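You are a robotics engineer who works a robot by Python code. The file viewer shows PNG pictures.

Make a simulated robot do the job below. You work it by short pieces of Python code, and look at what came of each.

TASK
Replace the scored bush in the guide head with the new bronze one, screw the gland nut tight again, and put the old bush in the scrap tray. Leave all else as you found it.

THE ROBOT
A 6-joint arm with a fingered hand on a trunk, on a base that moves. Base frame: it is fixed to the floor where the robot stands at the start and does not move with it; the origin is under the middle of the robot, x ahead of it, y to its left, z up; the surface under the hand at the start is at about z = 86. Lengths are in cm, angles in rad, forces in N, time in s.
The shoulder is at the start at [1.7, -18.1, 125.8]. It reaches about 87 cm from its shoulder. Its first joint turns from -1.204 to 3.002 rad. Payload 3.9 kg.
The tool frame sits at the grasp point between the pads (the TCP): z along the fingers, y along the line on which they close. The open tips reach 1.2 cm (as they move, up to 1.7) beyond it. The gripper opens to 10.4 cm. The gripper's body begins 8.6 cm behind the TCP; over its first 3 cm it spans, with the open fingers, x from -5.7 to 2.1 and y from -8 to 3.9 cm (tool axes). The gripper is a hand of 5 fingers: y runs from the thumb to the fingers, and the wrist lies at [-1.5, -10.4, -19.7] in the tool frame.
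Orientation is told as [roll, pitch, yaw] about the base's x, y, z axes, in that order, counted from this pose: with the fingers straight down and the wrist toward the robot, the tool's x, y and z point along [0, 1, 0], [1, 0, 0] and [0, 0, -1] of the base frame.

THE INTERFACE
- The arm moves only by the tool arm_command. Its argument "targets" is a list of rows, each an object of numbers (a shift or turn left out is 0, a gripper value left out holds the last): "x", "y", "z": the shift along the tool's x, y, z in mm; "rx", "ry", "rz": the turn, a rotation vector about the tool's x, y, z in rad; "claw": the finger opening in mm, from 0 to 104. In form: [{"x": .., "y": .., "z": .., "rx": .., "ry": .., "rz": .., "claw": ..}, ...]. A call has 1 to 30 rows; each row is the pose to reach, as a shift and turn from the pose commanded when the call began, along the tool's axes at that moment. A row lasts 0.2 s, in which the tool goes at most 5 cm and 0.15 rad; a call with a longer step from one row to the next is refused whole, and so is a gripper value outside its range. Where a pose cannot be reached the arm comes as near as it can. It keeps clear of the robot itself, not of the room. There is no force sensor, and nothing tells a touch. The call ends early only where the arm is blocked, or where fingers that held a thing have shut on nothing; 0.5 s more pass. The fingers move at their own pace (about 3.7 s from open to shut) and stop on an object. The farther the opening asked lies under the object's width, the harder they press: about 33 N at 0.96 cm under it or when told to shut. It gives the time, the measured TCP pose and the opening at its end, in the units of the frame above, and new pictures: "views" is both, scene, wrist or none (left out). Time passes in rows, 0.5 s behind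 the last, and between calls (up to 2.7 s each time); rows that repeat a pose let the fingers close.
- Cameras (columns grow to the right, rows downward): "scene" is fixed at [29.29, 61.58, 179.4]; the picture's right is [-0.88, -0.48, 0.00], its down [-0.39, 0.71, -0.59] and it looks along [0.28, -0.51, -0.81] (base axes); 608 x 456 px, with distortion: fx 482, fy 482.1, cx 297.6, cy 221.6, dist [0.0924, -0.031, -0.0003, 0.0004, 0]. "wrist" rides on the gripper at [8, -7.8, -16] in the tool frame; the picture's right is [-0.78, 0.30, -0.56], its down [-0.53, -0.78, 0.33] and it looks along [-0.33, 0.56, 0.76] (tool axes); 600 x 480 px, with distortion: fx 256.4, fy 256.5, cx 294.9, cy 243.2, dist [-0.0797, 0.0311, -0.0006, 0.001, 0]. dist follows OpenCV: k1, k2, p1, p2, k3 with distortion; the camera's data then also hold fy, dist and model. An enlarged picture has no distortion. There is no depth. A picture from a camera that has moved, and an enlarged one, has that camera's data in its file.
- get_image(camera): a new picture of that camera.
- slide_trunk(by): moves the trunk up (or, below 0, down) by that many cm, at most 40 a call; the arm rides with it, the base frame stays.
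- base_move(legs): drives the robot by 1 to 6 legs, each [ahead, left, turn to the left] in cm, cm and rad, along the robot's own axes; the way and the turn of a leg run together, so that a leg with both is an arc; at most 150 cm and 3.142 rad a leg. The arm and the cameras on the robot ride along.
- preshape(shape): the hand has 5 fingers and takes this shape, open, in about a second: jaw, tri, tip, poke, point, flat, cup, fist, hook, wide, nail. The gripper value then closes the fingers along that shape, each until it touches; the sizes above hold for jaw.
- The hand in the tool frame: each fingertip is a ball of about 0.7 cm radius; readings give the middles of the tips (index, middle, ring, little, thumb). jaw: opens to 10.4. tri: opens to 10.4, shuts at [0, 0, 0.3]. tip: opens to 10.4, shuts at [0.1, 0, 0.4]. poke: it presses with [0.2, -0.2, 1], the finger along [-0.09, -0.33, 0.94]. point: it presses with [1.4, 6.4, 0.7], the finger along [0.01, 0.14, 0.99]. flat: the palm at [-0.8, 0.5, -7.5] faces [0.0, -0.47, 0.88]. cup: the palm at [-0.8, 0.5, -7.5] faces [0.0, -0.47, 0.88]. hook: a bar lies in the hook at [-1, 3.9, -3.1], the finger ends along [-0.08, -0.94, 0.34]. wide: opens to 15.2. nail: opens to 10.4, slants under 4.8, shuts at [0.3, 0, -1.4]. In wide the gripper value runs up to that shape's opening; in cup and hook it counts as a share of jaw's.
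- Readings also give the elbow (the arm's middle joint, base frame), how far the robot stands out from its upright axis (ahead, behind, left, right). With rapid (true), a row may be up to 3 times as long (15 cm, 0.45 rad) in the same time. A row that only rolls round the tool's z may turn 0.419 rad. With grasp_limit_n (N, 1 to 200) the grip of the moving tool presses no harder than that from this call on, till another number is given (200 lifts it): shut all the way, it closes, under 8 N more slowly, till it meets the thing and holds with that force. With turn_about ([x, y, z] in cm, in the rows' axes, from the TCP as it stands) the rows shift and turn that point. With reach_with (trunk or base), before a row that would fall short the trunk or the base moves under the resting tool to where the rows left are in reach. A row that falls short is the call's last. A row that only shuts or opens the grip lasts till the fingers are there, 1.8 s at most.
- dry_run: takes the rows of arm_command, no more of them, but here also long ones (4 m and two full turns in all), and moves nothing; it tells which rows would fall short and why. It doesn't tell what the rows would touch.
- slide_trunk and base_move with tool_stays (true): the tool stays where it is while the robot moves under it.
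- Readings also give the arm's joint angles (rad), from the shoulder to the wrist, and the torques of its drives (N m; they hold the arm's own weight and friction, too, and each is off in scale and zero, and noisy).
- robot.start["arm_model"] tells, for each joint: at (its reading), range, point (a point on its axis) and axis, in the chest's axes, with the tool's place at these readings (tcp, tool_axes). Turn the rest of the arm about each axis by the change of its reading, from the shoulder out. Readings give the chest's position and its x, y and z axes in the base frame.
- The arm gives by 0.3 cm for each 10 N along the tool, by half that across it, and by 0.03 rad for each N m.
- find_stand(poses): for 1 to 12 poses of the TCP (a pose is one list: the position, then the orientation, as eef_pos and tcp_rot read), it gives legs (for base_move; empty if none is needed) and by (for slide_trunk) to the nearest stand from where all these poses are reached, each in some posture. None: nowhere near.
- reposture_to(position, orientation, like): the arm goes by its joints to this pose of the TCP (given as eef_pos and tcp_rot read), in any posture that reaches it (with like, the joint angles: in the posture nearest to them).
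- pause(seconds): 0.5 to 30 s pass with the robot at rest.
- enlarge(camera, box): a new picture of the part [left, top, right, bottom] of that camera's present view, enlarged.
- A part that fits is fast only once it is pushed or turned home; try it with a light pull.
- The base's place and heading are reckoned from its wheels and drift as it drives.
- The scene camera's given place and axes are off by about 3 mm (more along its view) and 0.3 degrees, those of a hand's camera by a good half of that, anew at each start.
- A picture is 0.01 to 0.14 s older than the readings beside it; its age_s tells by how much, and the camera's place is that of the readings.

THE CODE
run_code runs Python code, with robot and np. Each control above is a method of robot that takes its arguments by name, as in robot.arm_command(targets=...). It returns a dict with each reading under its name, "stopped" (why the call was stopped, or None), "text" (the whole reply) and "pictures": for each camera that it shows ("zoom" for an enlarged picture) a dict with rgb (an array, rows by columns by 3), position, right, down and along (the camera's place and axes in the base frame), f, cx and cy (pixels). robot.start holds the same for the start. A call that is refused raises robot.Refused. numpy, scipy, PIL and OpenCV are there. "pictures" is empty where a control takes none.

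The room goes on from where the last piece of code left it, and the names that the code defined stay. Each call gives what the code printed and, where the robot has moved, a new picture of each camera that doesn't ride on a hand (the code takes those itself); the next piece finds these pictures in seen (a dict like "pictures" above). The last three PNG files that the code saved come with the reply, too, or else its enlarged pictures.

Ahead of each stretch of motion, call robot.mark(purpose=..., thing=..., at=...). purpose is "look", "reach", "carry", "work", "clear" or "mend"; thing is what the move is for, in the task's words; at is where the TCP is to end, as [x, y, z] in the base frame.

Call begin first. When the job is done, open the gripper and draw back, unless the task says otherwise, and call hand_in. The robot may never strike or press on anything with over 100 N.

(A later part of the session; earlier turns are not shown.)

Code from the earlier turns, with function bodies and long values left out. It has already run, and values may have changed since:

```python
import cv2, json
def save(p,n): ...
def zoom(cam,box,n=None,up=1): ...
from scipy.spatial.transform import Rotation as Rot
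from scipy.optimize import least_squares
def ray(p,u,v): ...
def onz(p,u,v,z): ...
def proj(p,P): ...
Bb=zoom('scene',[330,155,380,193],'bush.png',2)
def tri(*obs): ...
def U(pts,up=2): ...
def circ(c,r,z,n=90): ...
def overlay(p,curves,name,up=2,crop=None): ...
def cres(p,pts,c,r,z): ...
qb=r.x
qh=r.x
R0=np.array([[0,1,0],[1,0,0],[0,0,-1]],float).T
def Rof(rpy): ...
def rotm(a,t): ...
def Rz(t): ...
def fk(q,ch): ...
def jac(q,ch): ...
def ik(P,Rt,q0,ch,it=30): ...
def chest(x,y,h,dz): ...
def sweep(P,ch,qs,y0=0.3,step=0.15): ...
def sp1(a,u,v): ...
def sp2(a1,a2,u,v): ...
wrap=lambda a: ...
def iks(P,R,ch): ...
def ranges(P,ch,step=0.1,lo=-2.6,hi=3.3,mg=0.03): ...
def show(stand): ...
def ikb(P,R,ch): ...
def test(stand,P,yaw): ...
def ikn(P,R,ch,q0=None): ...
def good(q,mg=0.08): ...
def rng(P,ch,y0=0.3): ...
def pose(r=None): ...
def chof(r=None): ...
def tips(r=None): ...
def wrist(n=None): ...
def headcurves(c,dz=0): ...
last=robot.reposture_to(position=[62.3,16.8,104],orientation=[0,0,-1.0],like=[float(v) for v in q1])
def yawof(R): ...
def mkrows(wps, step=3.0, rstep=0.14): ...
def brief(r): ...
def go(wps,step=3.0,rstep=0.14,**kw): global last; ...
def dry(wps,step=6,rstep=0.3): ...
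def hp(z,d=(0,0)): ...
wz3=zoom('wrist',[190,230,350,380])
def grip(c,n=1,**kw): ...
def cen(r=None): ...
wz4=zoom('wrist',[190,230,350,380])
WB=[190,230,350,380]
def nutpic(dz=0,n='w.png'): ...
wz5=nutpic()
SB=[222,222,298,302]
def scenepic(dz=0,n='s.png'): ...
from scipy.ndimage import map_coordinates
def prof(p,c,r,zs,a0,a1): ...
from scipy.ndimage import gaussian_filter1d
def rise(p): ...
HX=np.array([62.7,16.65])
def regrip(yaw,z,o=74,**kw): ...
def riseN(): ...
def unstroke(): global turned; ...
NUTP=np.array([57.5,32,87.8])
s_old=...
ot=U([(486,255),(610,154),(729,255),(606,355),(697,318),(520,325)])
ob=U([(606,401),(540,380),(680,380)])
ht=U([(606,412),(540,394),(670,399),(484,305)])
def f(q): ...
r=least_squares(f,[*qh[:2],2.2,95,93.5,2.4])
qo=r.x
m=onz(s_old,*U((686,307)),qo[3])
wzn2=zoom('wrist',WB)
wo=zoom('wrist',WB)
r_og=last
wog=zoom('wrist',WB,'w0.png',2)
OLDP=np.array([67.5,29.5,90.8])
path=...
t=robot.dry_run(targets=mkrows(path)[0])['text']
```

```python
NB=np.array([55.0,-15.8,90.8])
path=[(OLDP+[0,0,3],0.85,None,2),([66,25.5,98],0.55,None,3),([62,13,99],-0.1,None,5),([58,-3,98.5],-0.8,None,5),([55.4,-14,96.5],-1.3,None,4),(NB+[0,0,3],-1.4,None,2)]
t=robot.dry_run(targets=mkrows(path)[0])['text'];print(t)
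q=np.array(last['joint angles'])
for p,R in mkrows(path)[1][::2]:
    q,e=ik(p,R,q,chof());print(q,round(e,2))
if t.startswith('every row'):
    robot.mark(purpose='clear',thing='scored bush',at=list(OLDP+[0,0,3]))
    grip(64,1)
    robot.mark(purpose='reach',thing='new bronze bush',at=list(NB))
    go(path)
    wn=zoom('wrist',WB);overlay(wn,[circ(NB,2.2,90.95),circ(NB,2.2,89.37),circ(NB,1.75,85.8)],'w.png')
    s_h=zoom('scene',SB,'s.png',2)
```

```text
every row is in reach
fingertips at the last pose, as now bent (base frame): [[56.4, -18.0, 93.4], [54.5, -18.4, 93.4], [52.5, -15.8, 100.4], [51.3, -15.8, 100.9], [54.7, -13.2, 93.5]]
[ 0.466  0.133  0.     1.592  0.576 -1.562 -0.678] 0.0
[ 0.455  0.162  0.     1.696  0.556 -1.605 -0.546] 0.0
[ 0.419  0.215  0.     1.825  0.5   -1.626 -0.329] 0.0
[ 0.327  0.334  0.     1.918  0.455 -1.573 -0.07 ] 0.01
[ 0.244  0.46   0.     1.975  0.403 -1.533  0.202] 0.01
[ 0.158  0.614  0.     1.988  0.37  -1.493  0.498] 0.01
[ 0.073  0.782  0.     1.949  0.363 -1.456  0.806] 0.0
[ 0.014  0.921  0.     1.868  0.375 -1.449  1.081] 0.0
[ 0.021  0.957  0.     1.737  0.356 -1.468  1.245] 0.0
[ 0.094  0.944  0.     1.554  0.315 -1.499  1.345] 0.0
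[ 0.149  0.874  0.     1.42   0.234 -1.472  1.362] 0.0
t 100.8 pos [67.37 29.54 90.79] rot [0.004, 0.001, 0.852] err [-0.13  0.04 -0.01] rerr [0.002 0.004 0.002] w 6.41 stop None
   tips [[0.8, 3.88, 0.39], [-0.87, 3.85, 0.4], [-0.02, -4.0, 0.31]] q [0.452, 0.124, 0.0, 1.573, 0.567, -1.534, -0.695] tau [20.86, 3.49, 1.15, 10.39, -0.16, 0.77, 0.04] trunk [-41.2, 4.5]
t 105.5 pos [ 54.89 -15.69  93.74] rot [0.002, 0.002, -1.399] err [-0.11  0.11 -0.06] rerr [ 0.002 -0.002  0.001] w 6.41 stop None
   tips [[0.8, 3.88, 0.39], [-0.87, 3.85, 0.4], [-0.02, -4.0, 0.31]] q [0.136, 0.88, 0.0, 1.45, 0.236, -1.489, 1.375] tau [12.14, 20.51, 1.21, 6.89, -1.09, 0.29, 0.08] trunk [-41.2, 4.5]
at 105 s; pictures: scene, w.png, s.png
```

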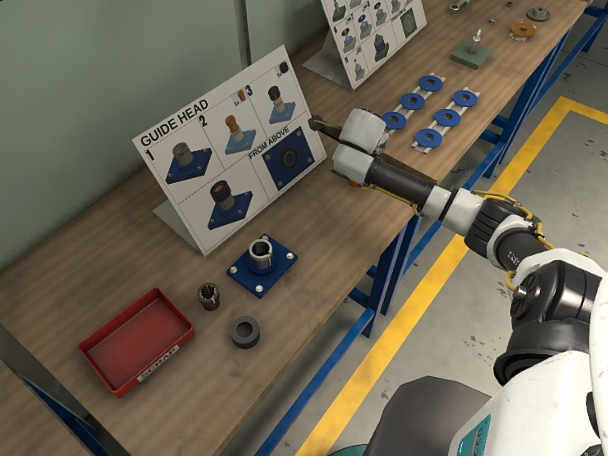

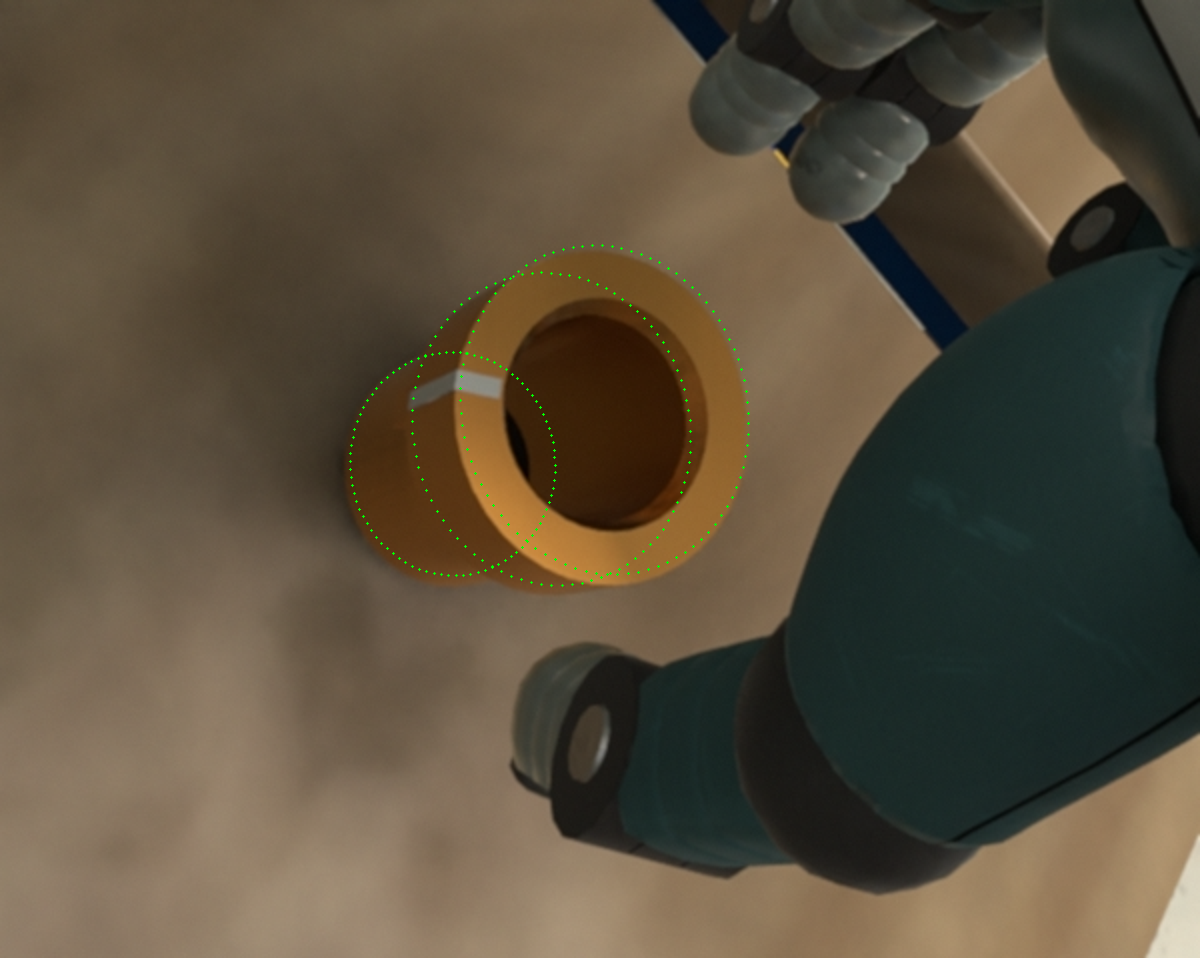

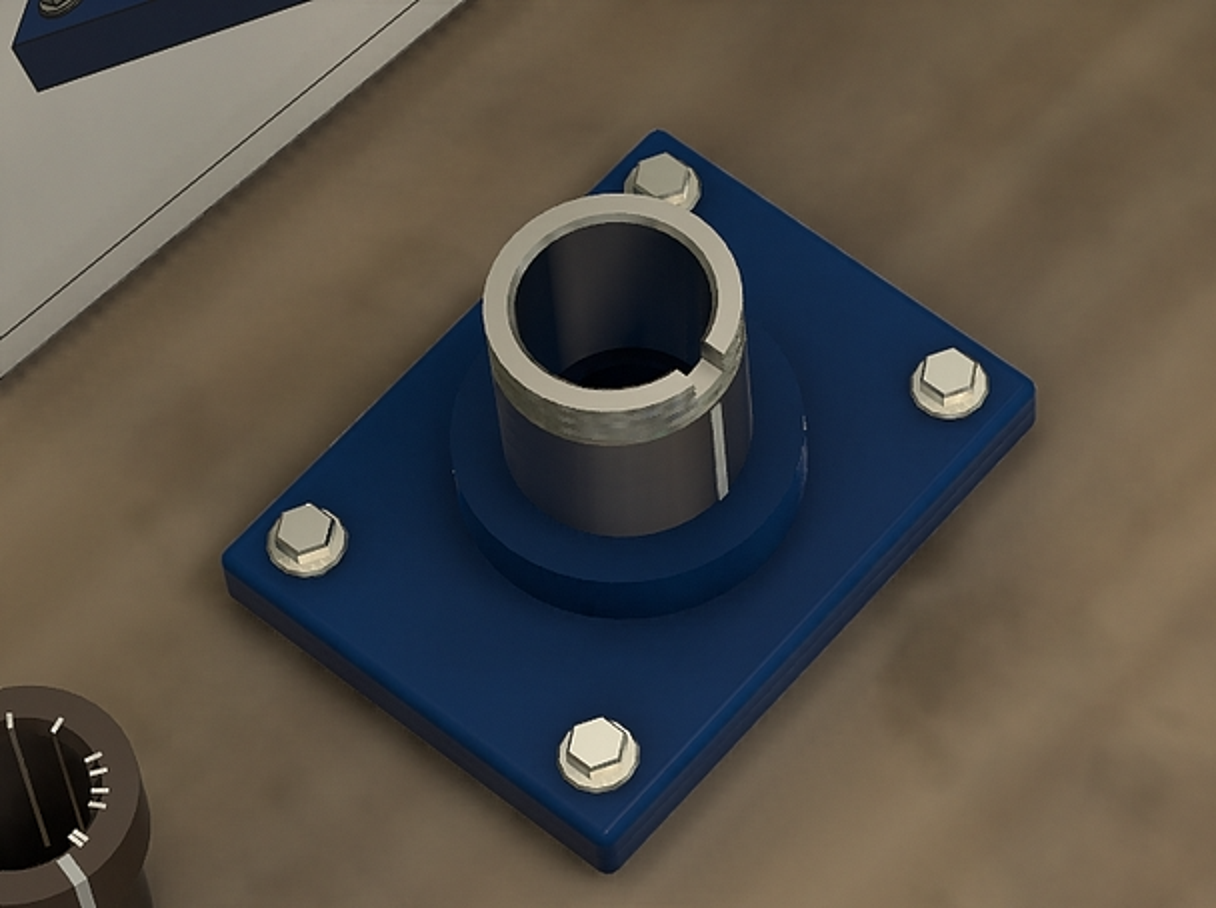

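```python
def edgefit(p,circs,c0,fixz=False,win=5,it=3,tilt=False):
    # circs: (r, dz, a0, a1) arcs on one axis
    img=cv2.GaussianBlur(p['rgb'].astype(np.float32),(0,0),0.8);x=np.r_[np.array(c0,float),0,0]
    def pts(x,r,dz,t):
        return x[:3]+Rot.from_rotvec([x[3],x[4],0]).apply(np.stack([r*np.cos(t),r*np.sin(t),np.full(len(t),dz)],1))
    free=[0,1]+([] if fixz else [2])+([3,4] if tilt else [])
    for _ in range(it):
        E=[]
        for r,dz,a0,a1 in circs:
            t=np.radians(np.arange(a0,a1,3.));uv=proj(p,pts(x,r,dz,t));tg=proj(p,pts(x,r,dz,t+0.01))-uv;n=np.stack([tg[:,1],-tg[:,0]],1);n/=np.linalg.norm(n,axis=1)[:,None]
            s=np.arange(-win,win+.01,0.2);Q=uv[:,None]+n[:,None]*s[None,:,None]
            v=np.stack([map_coordinates(img[...,k],[Q[...,1],Q[...,0]],order=3) for k in range(3)],-1)
            g=np.linalg.norm(gaussian_filter1d(v,3,axis=1,order=1),axis=-1);k=g.argmax(1)
            E.append((r,dz,t,uv+n*s[k][:,None],n))
        def f(y):
            xx=x.copy();xx[free]=y
            return np.concatenate([((proj(p,pts(xx,r,dz,t))-e)*n).sum(1) for r,dz,t,e,n in E])
        o=least_squares(f,x[free],loss='cauchy',f_scale=0.4);x[free]=o.x;win=max(2.5,win*0.6)
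    return x,np.median(np.abs(o.fun))
print('old in head',edgefit(wo,[(2.2,0,-25,100),(2.2,0,100,260),(2.2,-1.58,125,270)],[*HX,94.87],win=7))
print('new',edgefit(wn,[(2.2,0,0,360),(1.54,0,0,360)],[*NB[:2],90.95],win=7))
print('new',edgefit(wn,[(2.2,0,0,360)],[*NB[:2],90.95],win=7))
print('scene new',edgefit(Bb,[(2.2,0,0,360)],[*qb[:2],qb[3]]),'scene old',edgefit(s_old,[(2.2,0,0,360)],[*qo[:2],qo[3]]))
```

```text
old in head (array([62.604, 16.547, 94.925,  0.   ,  0.   ]), np.float64(0.1078442302153783))
new (array([ 55.056, -15.58 ,  91.166,   0.   ,   0.   ]), np.float64(0.11646917185172748))
new (array([ 55.058, -15.574,  91.17 ,   0.   ,   0.   ]), np.float64(0.10220286997034556))
scene new (array([ 54.828, -15.459,  91.148,   0.   ,   0.   ]), np.float64(0.10011938487074605)) scene old (array([62.498, 17.039, 95.185,  0.   ,  0.   ]), np.float64(0.10019259532716074))
at 105 s; pictures: none, as the robot has not moved
```

```python
NB=np.array([55.06,-15.75,90.92])
robot.mark(purpose='reach',thing='new bronze bush',at=list(NB))
go([(NB,-1.4,None,3)])
grip(0,1);cen();r_ng=last
wng=zoom('wrist',WB,'w.png',2)
def toolpic(p,r):
    P,R=pose(r);o=dict(p);o['position']=R.T@(p['position']-P)
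    for k in ('right','down','along'): o[k]=R.T@p[k]
    return o
TP=toolpic(wog,r_og);print({k:TP[k] for k in ('position','right','down','along')})
def tp(p):
    o=dict(p)
    for k in ('position','right','down','along'): o[k]=TP[k]
    return o
arcs=[(2.2,0,-60,190),(2.2,1.58,-65,30)]
print(edgefit(tp(wog),arcs,[0.1,-0.1,-0.25],win=6),edgefit(tp(wng),arcs,[0.1,-0.1,-0.25],win=6))
```

```text
t 106.5 pos [ 55.21 -15.59  90.92] rot [0.004, 0.0, -1.397] err [0.15 0.16 0.  ] rerr [ 0.001 -0.004  0.003] w 6.41 stop None
   tips [[0.8, 3.88, 0.39], [-0.87, 3.85, 0.4], [-0.02, -4.0, 0.31]] q [0.152, 0.819, 0.0, 1.377, 0.175, -1.426, 1.36] tau [12.39, 18.87, 1.27, 7.48, -0.98, 0.19, 0.06] trunk [-41.2, 4.5]
t 108.5 pos [ 55.17 -15.59  90.87] rot [0.004, 0.0, -1.397] err [ 0.11  0.16 -0.05] rerr [ 0.001 -0.004  0.003] w 3.26 stop None
   tips [[0.85, 2.47, 0.34], [-0.92, 2.5, 0.43], [0.0, -2.72, 0.34]] q [0.15, 0.817, 0.0, 1.377, 0.173, -1.426, 1.36] tau [12.51, 20.31, 0.71, 7.72, -0.97, 0.27, 0.01] trunk [-41.2, 4.5]
   grip centre tool [-0.078 -0.043] r 2.678 world [ 55.087 -15.561  90.5  ]
{'position': array([  8.07 ,  -7.841, -16.059]), 'right': array([-0.777,  0.294, -0.557]), 'down': array([-0.533, -0.778,  0.332]), 'along': array([-0.336,  0.555,  0.761])}
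(array([ 0.026, -0.181, -0.273,  0.   ,  0.   ]), np.float64(0.14427369268626988)) (array([ 0.074, -0.215, -0.24 ,  0.   ,  0.   ]), np.float64(0.13578652878059366))
at 108 s; pictures: scene, w.png
```

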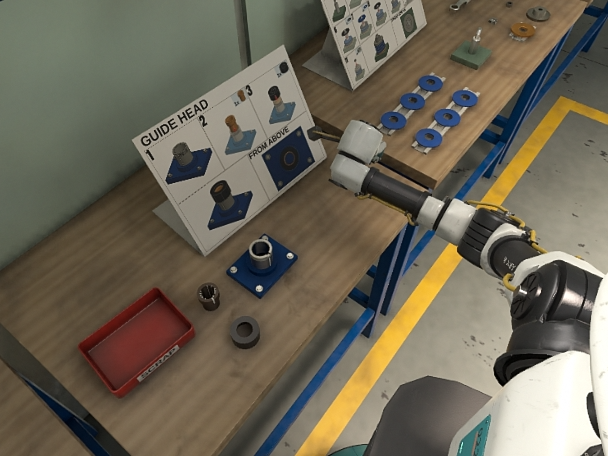

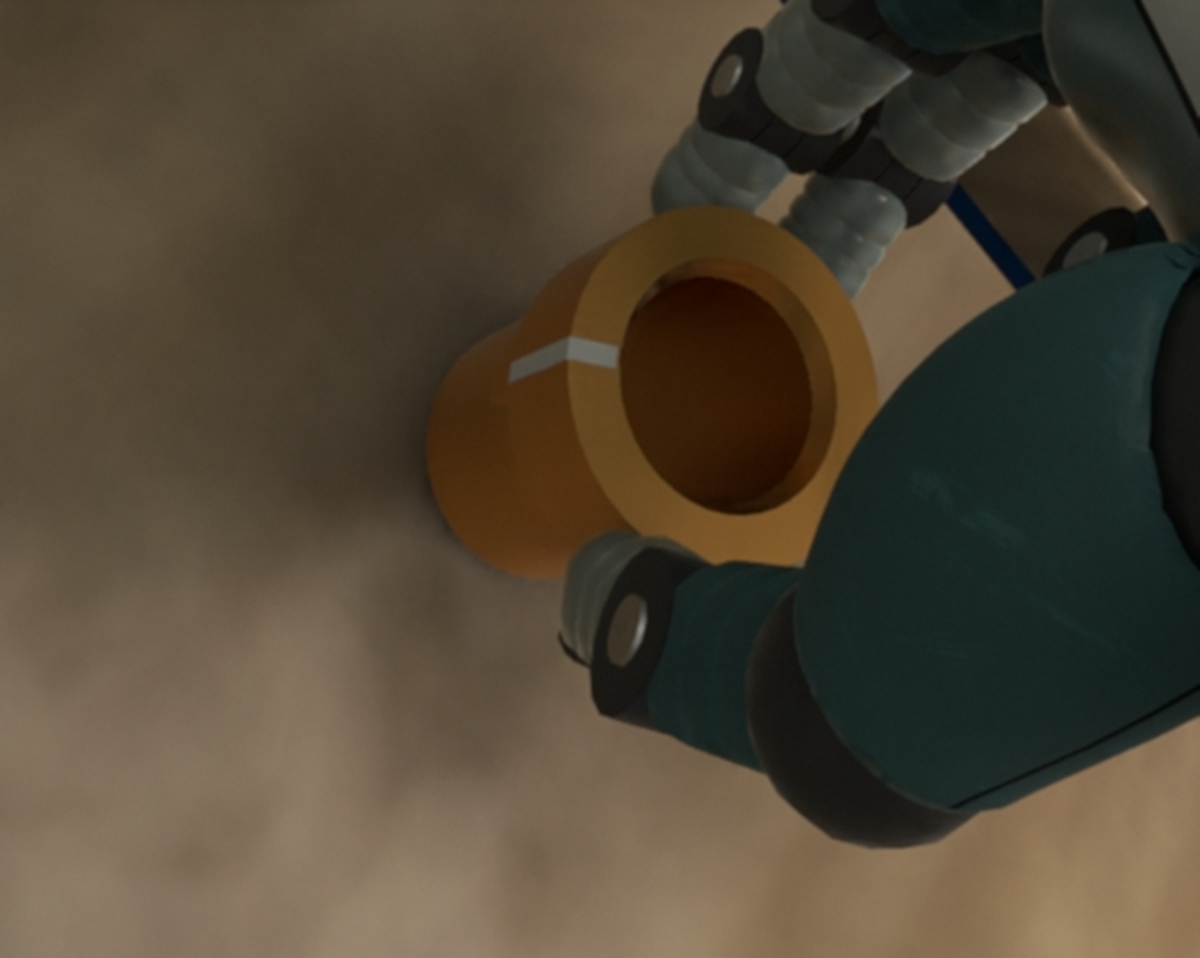

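```python
path=[(NB+[0,0,2.5],-1.35,None,2),([55.8,-13,97],-1.0,None,3),([58.5,-2,100],-0.3,None,5),([61.3,10,100.3],0.4,None,5),(hp(100.2),1.05,None,5),(hp(98.9),1.1,None,2)]
t=robot.dry_run(targets=mkrows(path)[0])['text'];print(t)
q=np.array(last['joint angles']);ok=True
for p,R in mkrows(path)[1]:
    q,e=ik(p,R,q,chof());ok&=(e<0.05 and q[1]<1.35)
print(ok)
if ok and t.startswith('every row'):
    robot.mark(purpose='carry',thing='new bronze bush',at=list(hp(94.7)))
    go(path);cen()
    wa=zoom('wrist',WB,'w.png',2);sa=zoom('scene',[222,212,298,292],'s.png',2)
    print('in hand',edgefit(tp(wa),arcs,[0.07,-0.2,-0.25],win=6))
    arcs2=arcs+[(1.8,5.2,-90,30)]
    for w_ in (wng,wa): print(edgefit(tp(w_),arcs2,[0.07,-0.2,-0.25],win=5,tilt=True))
```

```text
would fall short: row 9, 10 (row 9: the arm can't take that pose from this posture; short by 2.3 cm and 0.14 rad; another posture of the arm reaches the last pose; with reach_with the robot looks for a place from which the rows are in reach)
fingertips at the last pose, as now bent (base frame): [[63.0, 19.2, 98.5], [64.7, 18.5, 98.5], [64.6, 14.9, 105.0], [65.6, 14.3, 105.6], [61.5, 14.3, 98.6]]
False
at 108 s; pictures: scene
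```

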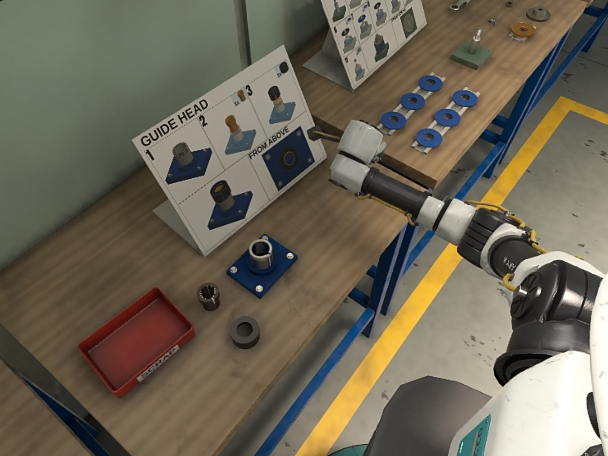

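```python
path=[(NB+[0,0,2],-1.38,None,2),([57,-11,95],-1.1,None,2),([61,-1,97.3],-0.55,None,4),([62.6,8,99.5],0.12,None,5),([62.7,14.5,100],0.75,None,5),(hp(99.7),1.03,None,2),(hp(98.9),1.1,None,2)]
t=robot.dry_run(targets=mkrows(path)[0])['text'];print(t)
q=np.array(last['joint angles']);ok=True;qq=[]
for p,R in mkrows(path)[1]:
    q,e=ik(p,R,q,chof());ok&=(e<0.05 and q[1]<1.35);qq.append(q[1])
print(ok,np.array(qq))
if ok and t.startswith('every row'):
    robot.mark(purpose='carry',thing='new bronze bush',at=list(hp(94.7)))
    go(path);cen()
    wa=zoom('wrist',WB,'w.png',2);sa=zoom('scene',[222,212,298,292],'s.png',2)
    print('in hand',edgefit(tp(wa),arcs,[0.07,-0.2,-0.25],win=6))
    arcs2=arcs+[(1.8,5.2,-90,30)]
    for w_ in (wng,wa): print(edgefit(tp(w_),arcs2,[0.07,-0.2,-0.25],win=5,tilt=True))
```

```text
every row is in reach
fingertips at the last pose, as now bent (base frame): [[63.0, 19.2, 98.5], [64.7, 18.5, 98.5], [64.6, 14.9, 105.0], [65.6, 14.3, 105.6], [61.5, 14.3, 98.6]]
True [0.838 0.862 0.881 0.897 0.891 0.876 0.854 0.823 0.834 0.839 0.837 0.827 0.809 0.805 0.793 0.773 0.746 0.712 0.677 0.635 0.628 0.62 ]
t 113.4 pos [62.67 16.61 98.88] rot [0.001, 0.0, 1.102] err [-0.03 -0.04 -0.02] rerr [0.    0.001 0.002] w 3.1 stop None
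   tips [[0.85, 2.47, 0.34], [-0.76, 2.52, 0.37], [0.0, -2.72, 0.34]] q [0.443, 0.616, 0.0, 1.707, 1.173, -1.688, -0.775] tau [19.21, 12.75, 1.76, 9.69, -0.04, 0.95, 0.05] trunk [-41.2, 4.5]
   grip centre tool [-0.034 -0.05 ] r 2.67 world [62.678 16.55  98.53 ]
in hand (array([ 0.122, -0.232, -0.28 ,  0.   ,  0.   ]), np.float64(0.2579128888987669))
(array([ 0.017, -0.133, -0.092, -0.008, -0.013]), np.float64(0.2813435173350708))
(array([ 0.07 , -0.161, -0.147, -0.011, -0.008]), np.float64(0.2671990585309777))
at 113 s; pictures: scene, w.png, s.png
```

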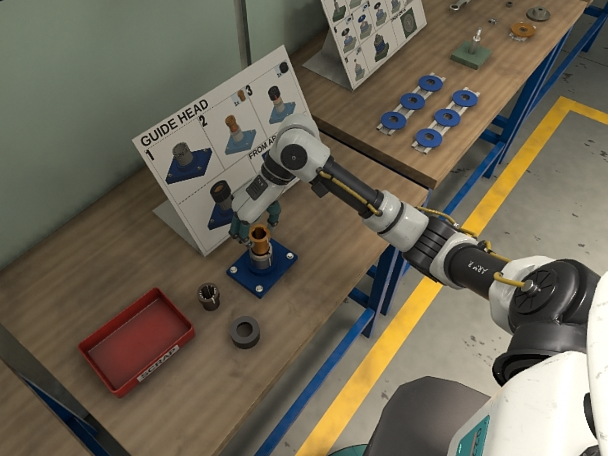

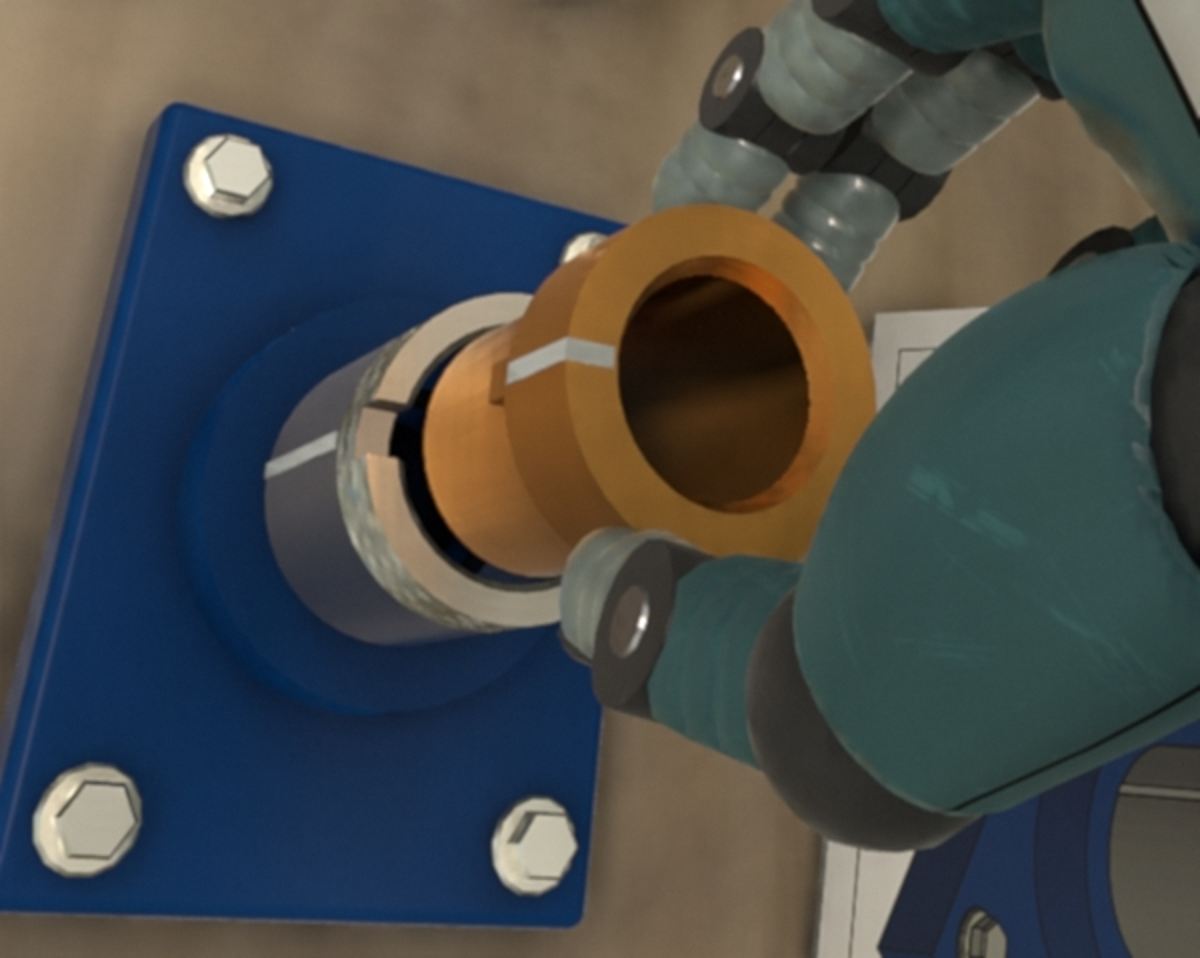

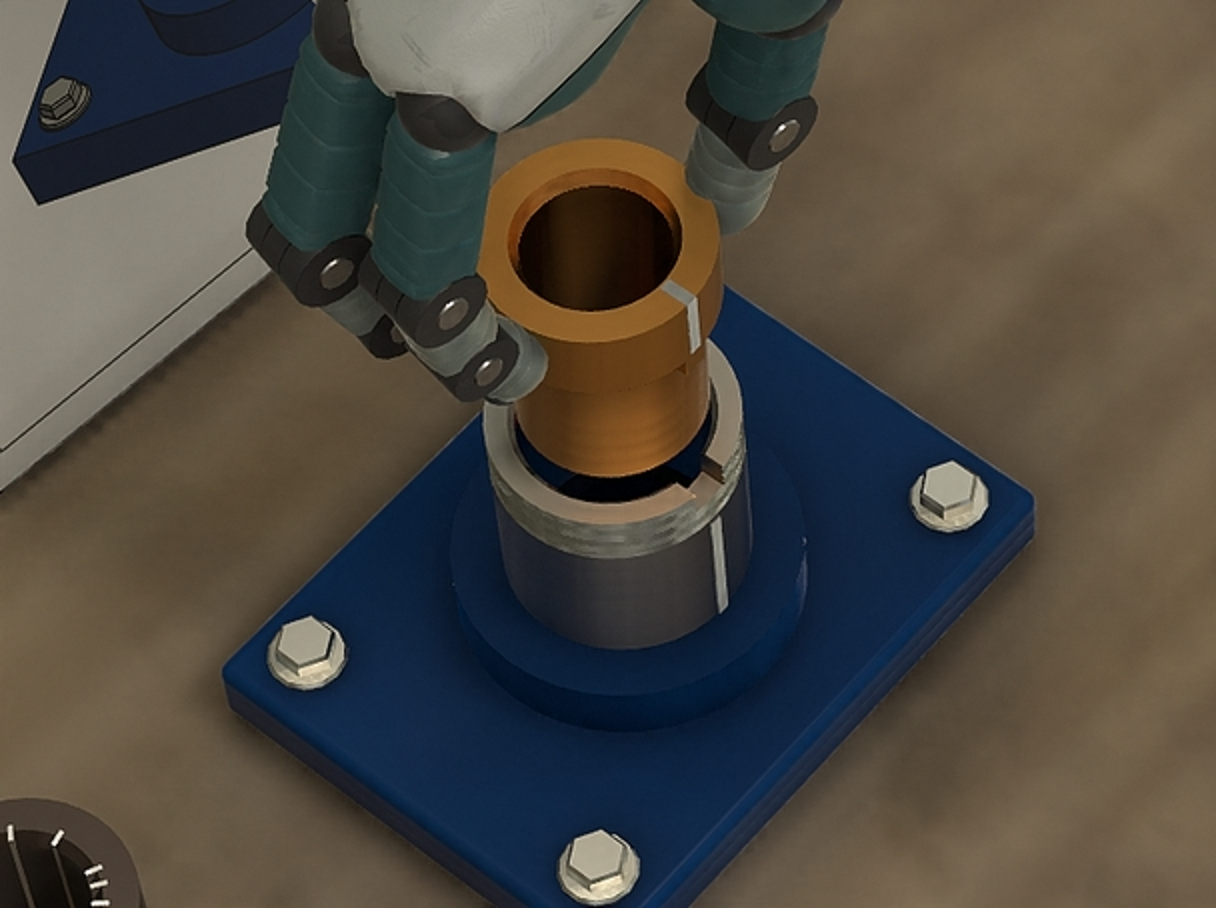

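```python
a=edgefit(s_old,[(2.2,0,0,360)],[*qo[:2],95.06],fixz=True)[0];b=edgefit(sa,[(2.2,0,70,360)],[*qo[:2],99.21],fixz=True,win=7)[0];print(a,b,b-a)
print('bottom',edgefit(sa,[(1.8,0,60,190)],[*qo[:2],94.1],fixz=True,win=5)[0]-a)
print('rim in tool',edgefit(tp(wa),[(2.42,0,20,110)],[0,-0.17,5.5],fixz=True,win=5))
print('bush bottom in tool',edgefit(tp(wa),[(1.8,0,-120,40)],[0,-0.17,4.85],fixz=True,win=5))
overlay(tp(wa),[circ([0.03,-0.18],2.42,5.48),circ([0.03,-0.18],1.85,5.6),circ([0.03,-0.18],1.8,4.85),circ([0.03,-0.18],2.2,-0.27)],'w.png')
```

```text
[62.548 16.973 95.06   0.     0.   ] [62.498 16.961 99.21   0.     0.   ] [-0.049 -0.012  4.15   0.     0.   ]
bottom [-0.031 -0.029 -0.96   0.     0.   ]
rim in tool (array([ 0.048, -0.169,  5.5  ,  0.   ,  0.   ]), np.float64(0.14844861222240072))
bush bottom in tool (array([ 0.092, -0.175,  4.85 ,  0.   ,  0.   ]), np.float64(0.10457546118254353))
at 113 s; pictures: w.png
```

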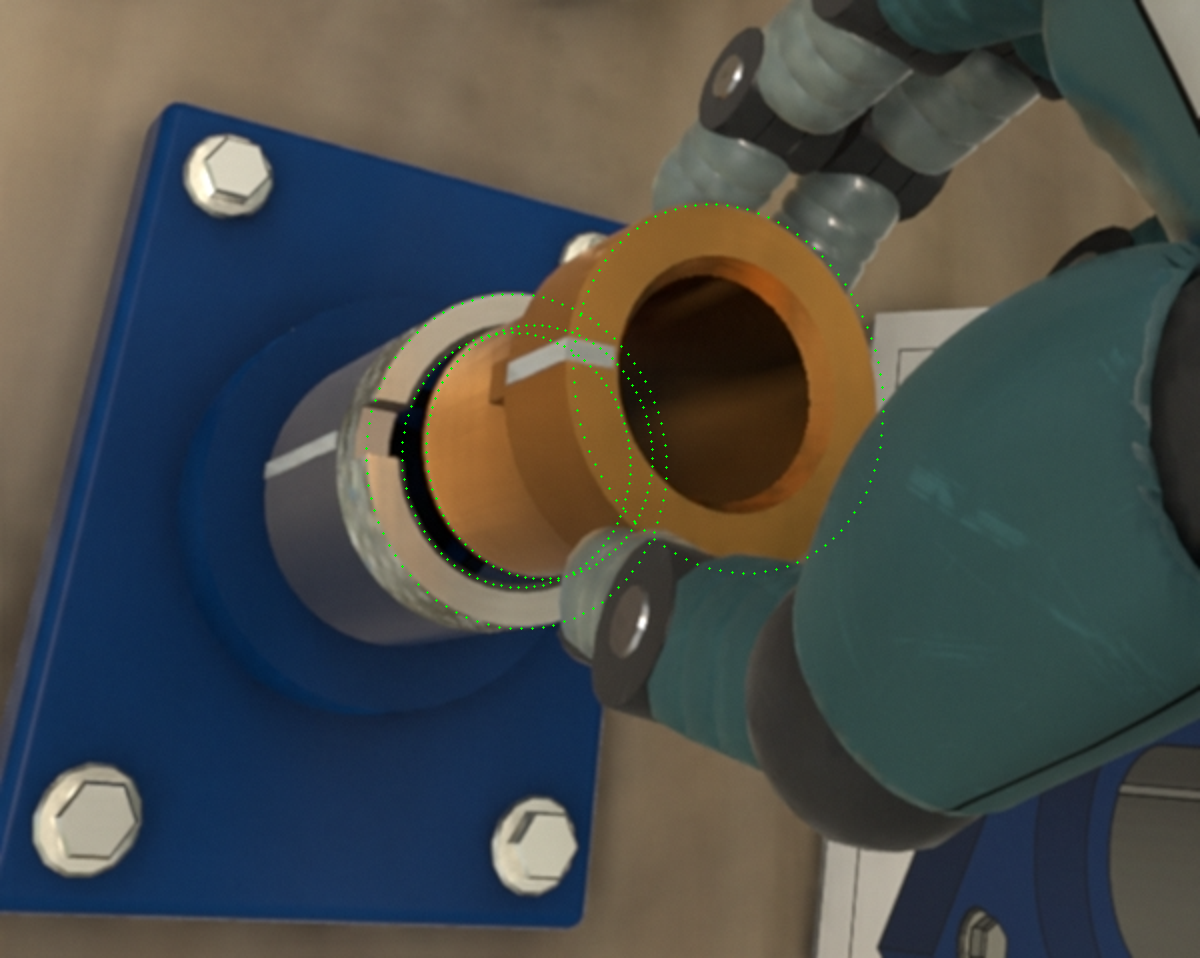

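```python
d=(0.04,0.0)
robot.mark(purpose='work',thing='new bronze bush',at=list(hp(94.45,d)))
go([(hp(97.4,d),1.1,None,5)])
if abs(pose()[0][2]-97.4)<0.2 and abs(edgefit(tp(zoom('wrist',WB)),arcs,[0.1,-0.2,-0.27],win=6)[0][2]+0.27)<0.2:
    go([(hp(95.4,d),1.1,None,4),(hp(94.45,d),1.1,None,5)])
cen()
wb=zoom('wrist',WB,'w.png',2);sb=zoom('scene',SB);overlay(sb,[circ(a,2.2,95.06)],'s.png')
print(edgefit(sb,[(2.2,0,70,360)],[*qo[:2],95.06],fixz=True)[0]-a)
```

```text
t 114.9 pos [62.83 16.55 97.37] rot [0.002, 0.001, 1.101] err [ 0.09 -0.1  -0.03] rerr [0.    0.002 0.001] w 3.1 stop None
   tips [[0.85, 2.47, 0.34], [-0.76, 2.52, 0.37], [0.0, -2.72, 0.34]] q [0.431, 0.597, 0.0, 1.679, 1.147, -1.669, -0.806] tau [19.29, 11.82, 1.68, 9.22, 0.01, 1.01, -0.01] trunk [-41.2, 4.5]
t 116.9 pos [62.75 16.74 94.8 ] rot [0.0, -0.001, 1.101] err [0.01 0.09 0.35] rerr [ 0.001 -0.     0.001] w 3.11 stop None
   tips [[0.85, 2.47, 0.34], [-0.79, 2.38, 0.39], [0.17, -2.64, 0.27]] q [0.403, 0.572, 0.0, 1.637, 1.117, -1.627, -0.862] tau [14.84, 11.22, 1.24, 7.27, -0.23, 0.55, -0.14] trunk [-41.2, 4.5]
   grip centre tool [ 0.165 -0.039] r 2.601 world [62.585 16.78  94.467]
[-0.043  0.055  0.     0.     0.   ]
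at 117 s; pictures: scene, w.png, s.png
```

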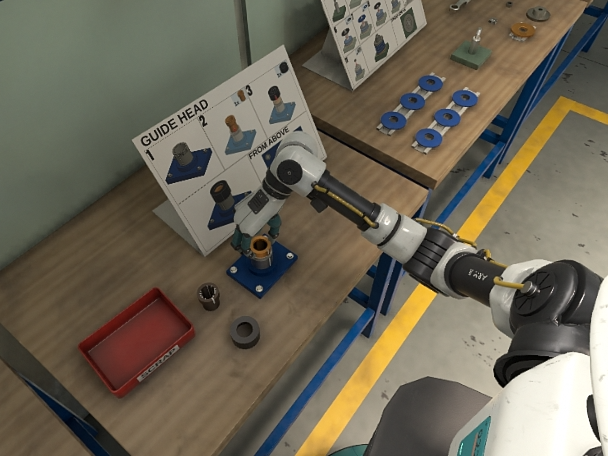

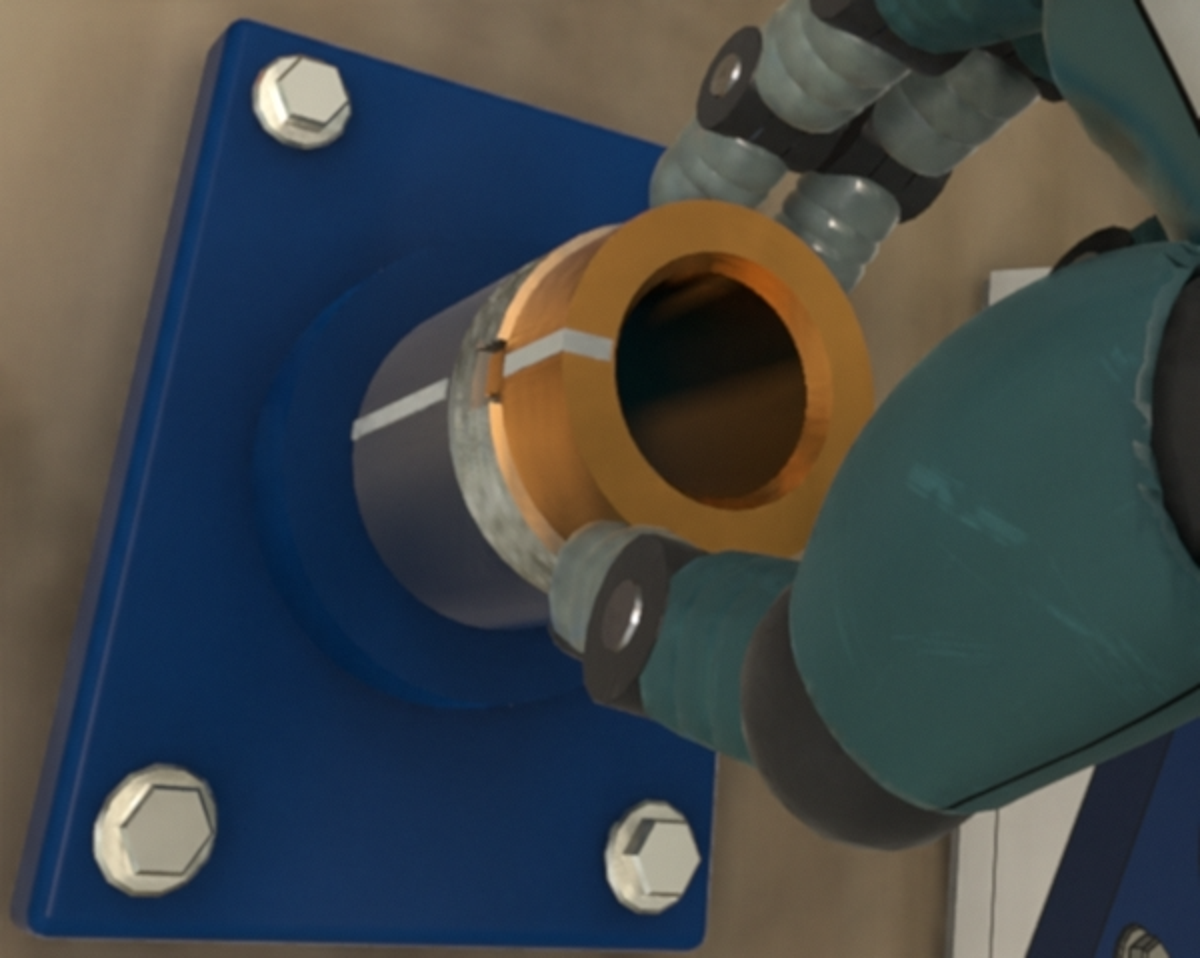

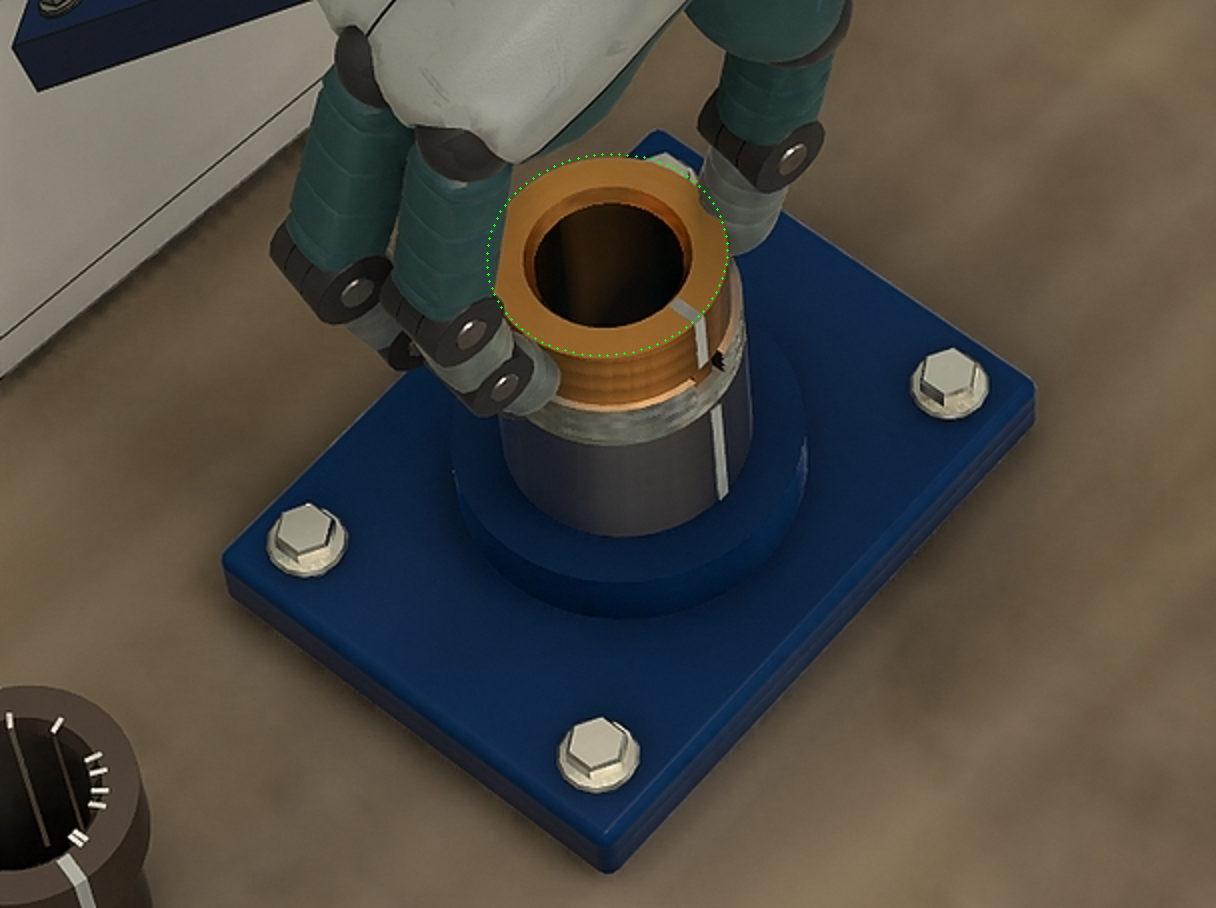

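```python
narcs=[(2.88,0,-60,180),(2.88,2.95,-60,30)]
for nm,w_ in (('first open',wz3),('first grip',wz4),('set down',wzn2)): print(nm,edgefit(tp(w_),narcs,[0.1,-0.15,-1.0],win=7))
e=edgefit(tp(wzn2),narcs,[0.1,-0.15,-1.0],win=7)[0]
NP=NUTP+Rz(0.85)@R0@np.array([e[0]-0.04,e[1]+0.17,0]);NP[2]=87.7;print(NP)
assert np.linalg.norm(NP-NUTP)<0.5
robot.mark(purpose='clear',thing='new bronze bush',at=list(hp(97.5)))
go([(hp(94.7),1.1,None,1),(hp(94.7),1.1,66,1)])
robot.mark(purpose='reach',thing='gland nut',at=list(NP))
go([(hp(97.8),1.1,78,2),([61.5,20.5,98.5],1.05,None,2),([58.5,29,96],0.92,None,3),(NP+[0,0,4],0.85,None,2),(NP,0.85,None,3)])
wp=zoom('wrist',WB,'w.png',2);print(edgefit(tp(wp),narcs,[0.04,-0.17,-1.0],win=7))
```

```text
first open (array([ 0.225, -0.22 , -1.255,  0.   ,  0.   ]), np.float64(0.6007952821163642))
first grip (array([ 0.202, -0.16 , -1.238,  0.   ,  0.   ]), np.float64(0.6151915903878113))
set down (array([ 0.21 , -0.268, -1.038,  0.   ,  0.   ]), np.float64(0.6927150584102271))
[57.308 32.039 87.7  ]
t 118.6 pos [62.55 16.67 94.75] rot [0.002, 0.001, 1.101] err [-0.15  0.02  0.05] rerr [0.    0.002 0.001] w 6.66 stop None
   tips [[0.86, 3.98, 0.44], [-0.86, 4.03, 0.37], [-0.01, -4.21, 0.36]] q [0.4, 0.574, 0.0, 1.641, 1.119, -1.628, -0.859] tau [18.69, 11.35, 1.53, 8.29, -0.04, 0.65, 0.03] trunk [-41.2, 4.5]
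t 121.5 pos [57.39 32.18 87.58] rot [0.001, -0.005, 0.854] err [ 0.08  0.14 -0.12] rerr [ 0.004 -0.003  0.004] w 7.81 stop None
   tips [[0.82, 4.55, 0.34], [-0.78, 4.67, 0.38], [-0.04, -4.65, 0.35]] q [0.129, 0.054, 0.0, 1.925, 0.494, -1.553, -0.668] tau [13.57, 1.52, 1.3, 10.1, -0.24, 0.95, -0.01] trunk [-41.2, 4.5]
(array([-0.032, -0.199, -1.241,  0.   ,  0.   ]), np.float64(0.6541396371617156))
at 122 s; pictures: scene, w.png
```

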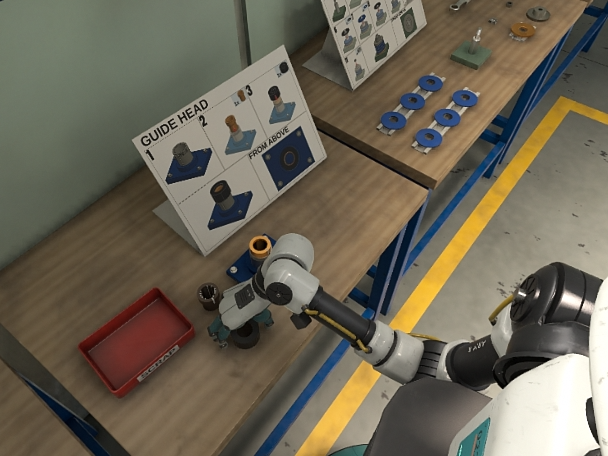

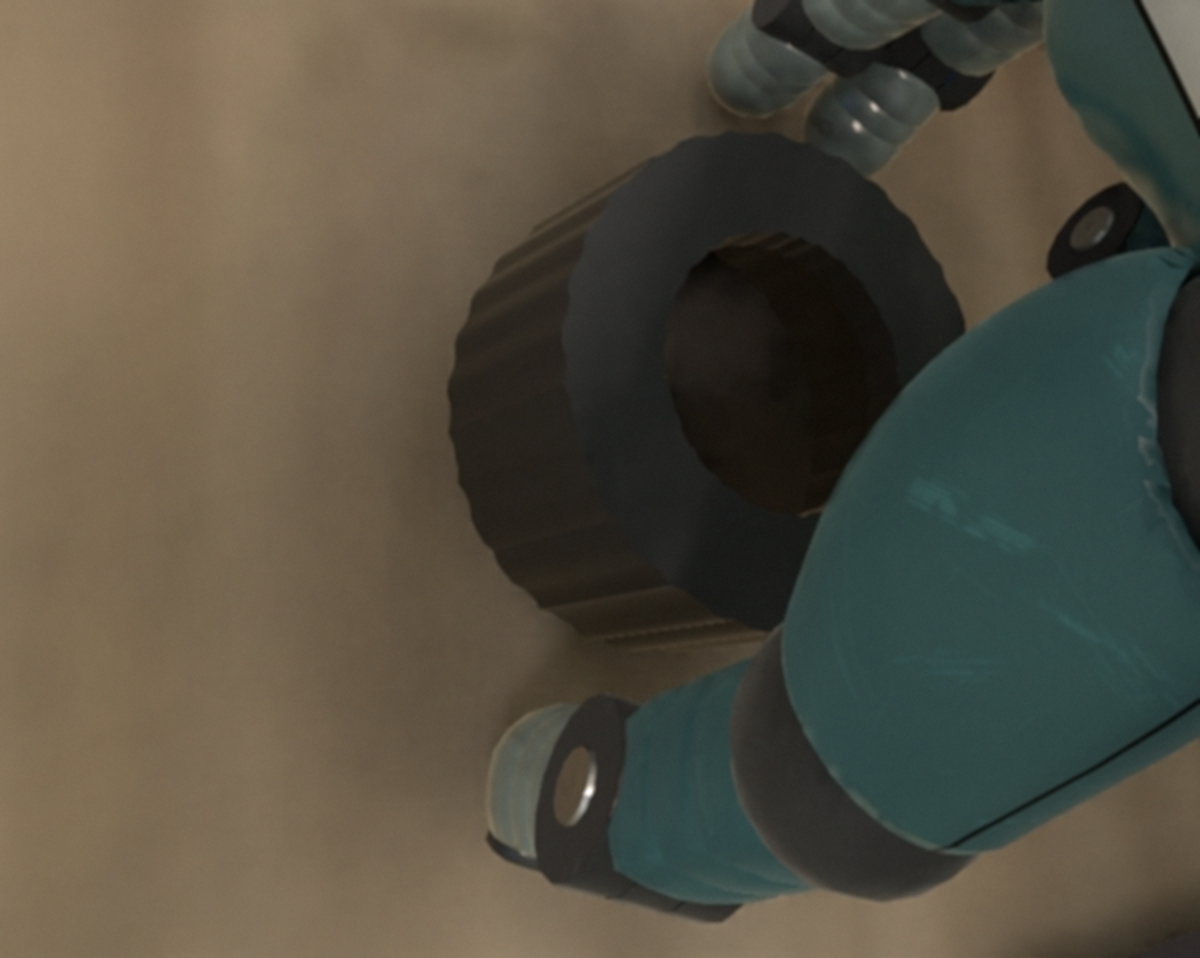

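```python
grip(0,1);cen()
path=[(NP+[0,0,4],0.85,None,2),([58.5,29,96.5],0.98,None,3),([61.5,20.5,98.8],1.2,None,3),(hp(98.5),1.33,None,2),(hp(97.3),1.38,None,2)]
t=robot.dry_run(targets=mkrows(path)[0])['text'];print(t)
if t.startswith('every row'):
    robot.mark(purpose='carry',thing='gland nut',at=list(hp(95)))
    go(path);cen()
    wq=zoom('wrist',WB);e=edgefit(tp(wq),narcs,[0.04,-0.17,-1.2],win=7)[0];print('nut in tool',e, edgefit(tp(wq),narcs,[0.04,-0.17,-1.2],win=7,tilt=True))
    print('nut fixz',edgefit(tp(wq),narcs,[0.04,-0.17,-1.15],win=7,fixz=True))
    print('housing in tool',edgefit(tp(wq),[(2.32,0,-110,30)],[0.04,-0.17,8.7],fixz=True,win=6))
    print('ref nut',edgefit(tp(wz5),narcs,[0.1,-0.2,-1.1],win=7,fixz=True),'ref housing',edgefit(tp(wz5),[(2.32,0,-110,20)],[0.04,-0.17,5.93],fixz=True,win=7))
    overlay(tp(wq),[circ(e,2.88,e[2]),circ(e,2.88,e[2]+2.95),circ(e,2.42,3.9),circ(e,2.32,8.7)],'w.png')
    sq=zoom('scene',[222,212,298,292]);overlay(sq,[circ(qh[:2],qh[2],qh[3]+2.9),circ(qh[:2],qh[2],qh[4]+2.9)],'s.png')
```

```text
t 123.5 pos [57.41 32.14 87.6 ] rot [0.001, -0.005, 0.854] err [ 0.1  0.1 -0.1] rerr [ 0.004 -0.003  0.004] w 4.27 stop None
   tips [[0.92, 3.2, 0.34], [-0.92, 3.18, 0.37], [-0.08, -3.26, 0.28]] q [0.131, 0.052, 0.0, 1.925, 0.494, -1.553, -0.668] tau [14.93, 0.8, 1.01, 10.03, -0.15, 0.65, 0.08] trunk [-41.2, 4.5]
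   grip centre tool [0.034 0.03 ] r 3.292 world [57.404 32.186 87.27 ]
every row is in reach
fingertips at the last pose, as now bent (base frame): [[62.4, 20.0, 96.9], [64.2, 19.6, 96.9], [65.0, 15.5, 103.4], [66.1, 15.3, 104.0], [62.1, 13.4, 97.0]]
t 126.3 pos [62.82 16.63 97.2 ] rot [0.0, 0.002, 1.375] err [ 0.12 -0.02 -0.1 ] rerr [-0.002  0.    -0.005] w 4.23 stop None
   tips [[0.92, 3.2, 0.34], [-0.92, 3.18, 0.37], [0.05, -3.25, 0.3]] q [0.534, 0.555, 0.0, 1.543, 1.192, -1.836, -1.08] tau [20.71, 10.56, 1.25, 9.36, 0.13, 0.7, -0.01] trunk [-41.2, 4.5]
   grip centre tool [0.034 0.036] r 3.286 world [62.793 16.671 96.863]
nut in tool [ 0.01  -0.108 -1.108  0.     0.   ] (array([-0.004, -0.144, -1.149, -0.001,  0.012]), np.float64(0.6529819641613899))
nut fixz (array([ 0.015, -0.141, -1.15 ,  0.   ,  0.   ]), np.float64(0.7460906609726141))
housing in tool (array([ 0.059, -0.119,  8.7  ,  0.   ,  0.   ]), np.float64(0.458083762845785))
ref nut (array([ 0.181, -0.181, -1.1  ,  0.   ,  0.   ]), np.float64(0.6962245795223692)) ref housing (array([ 0.148, -0.249,  5.93 ,  0.   ,  0.   ]), np.float64(0.4022840281414201))
at 126 s; pictures: scene, w.png, s.png
```

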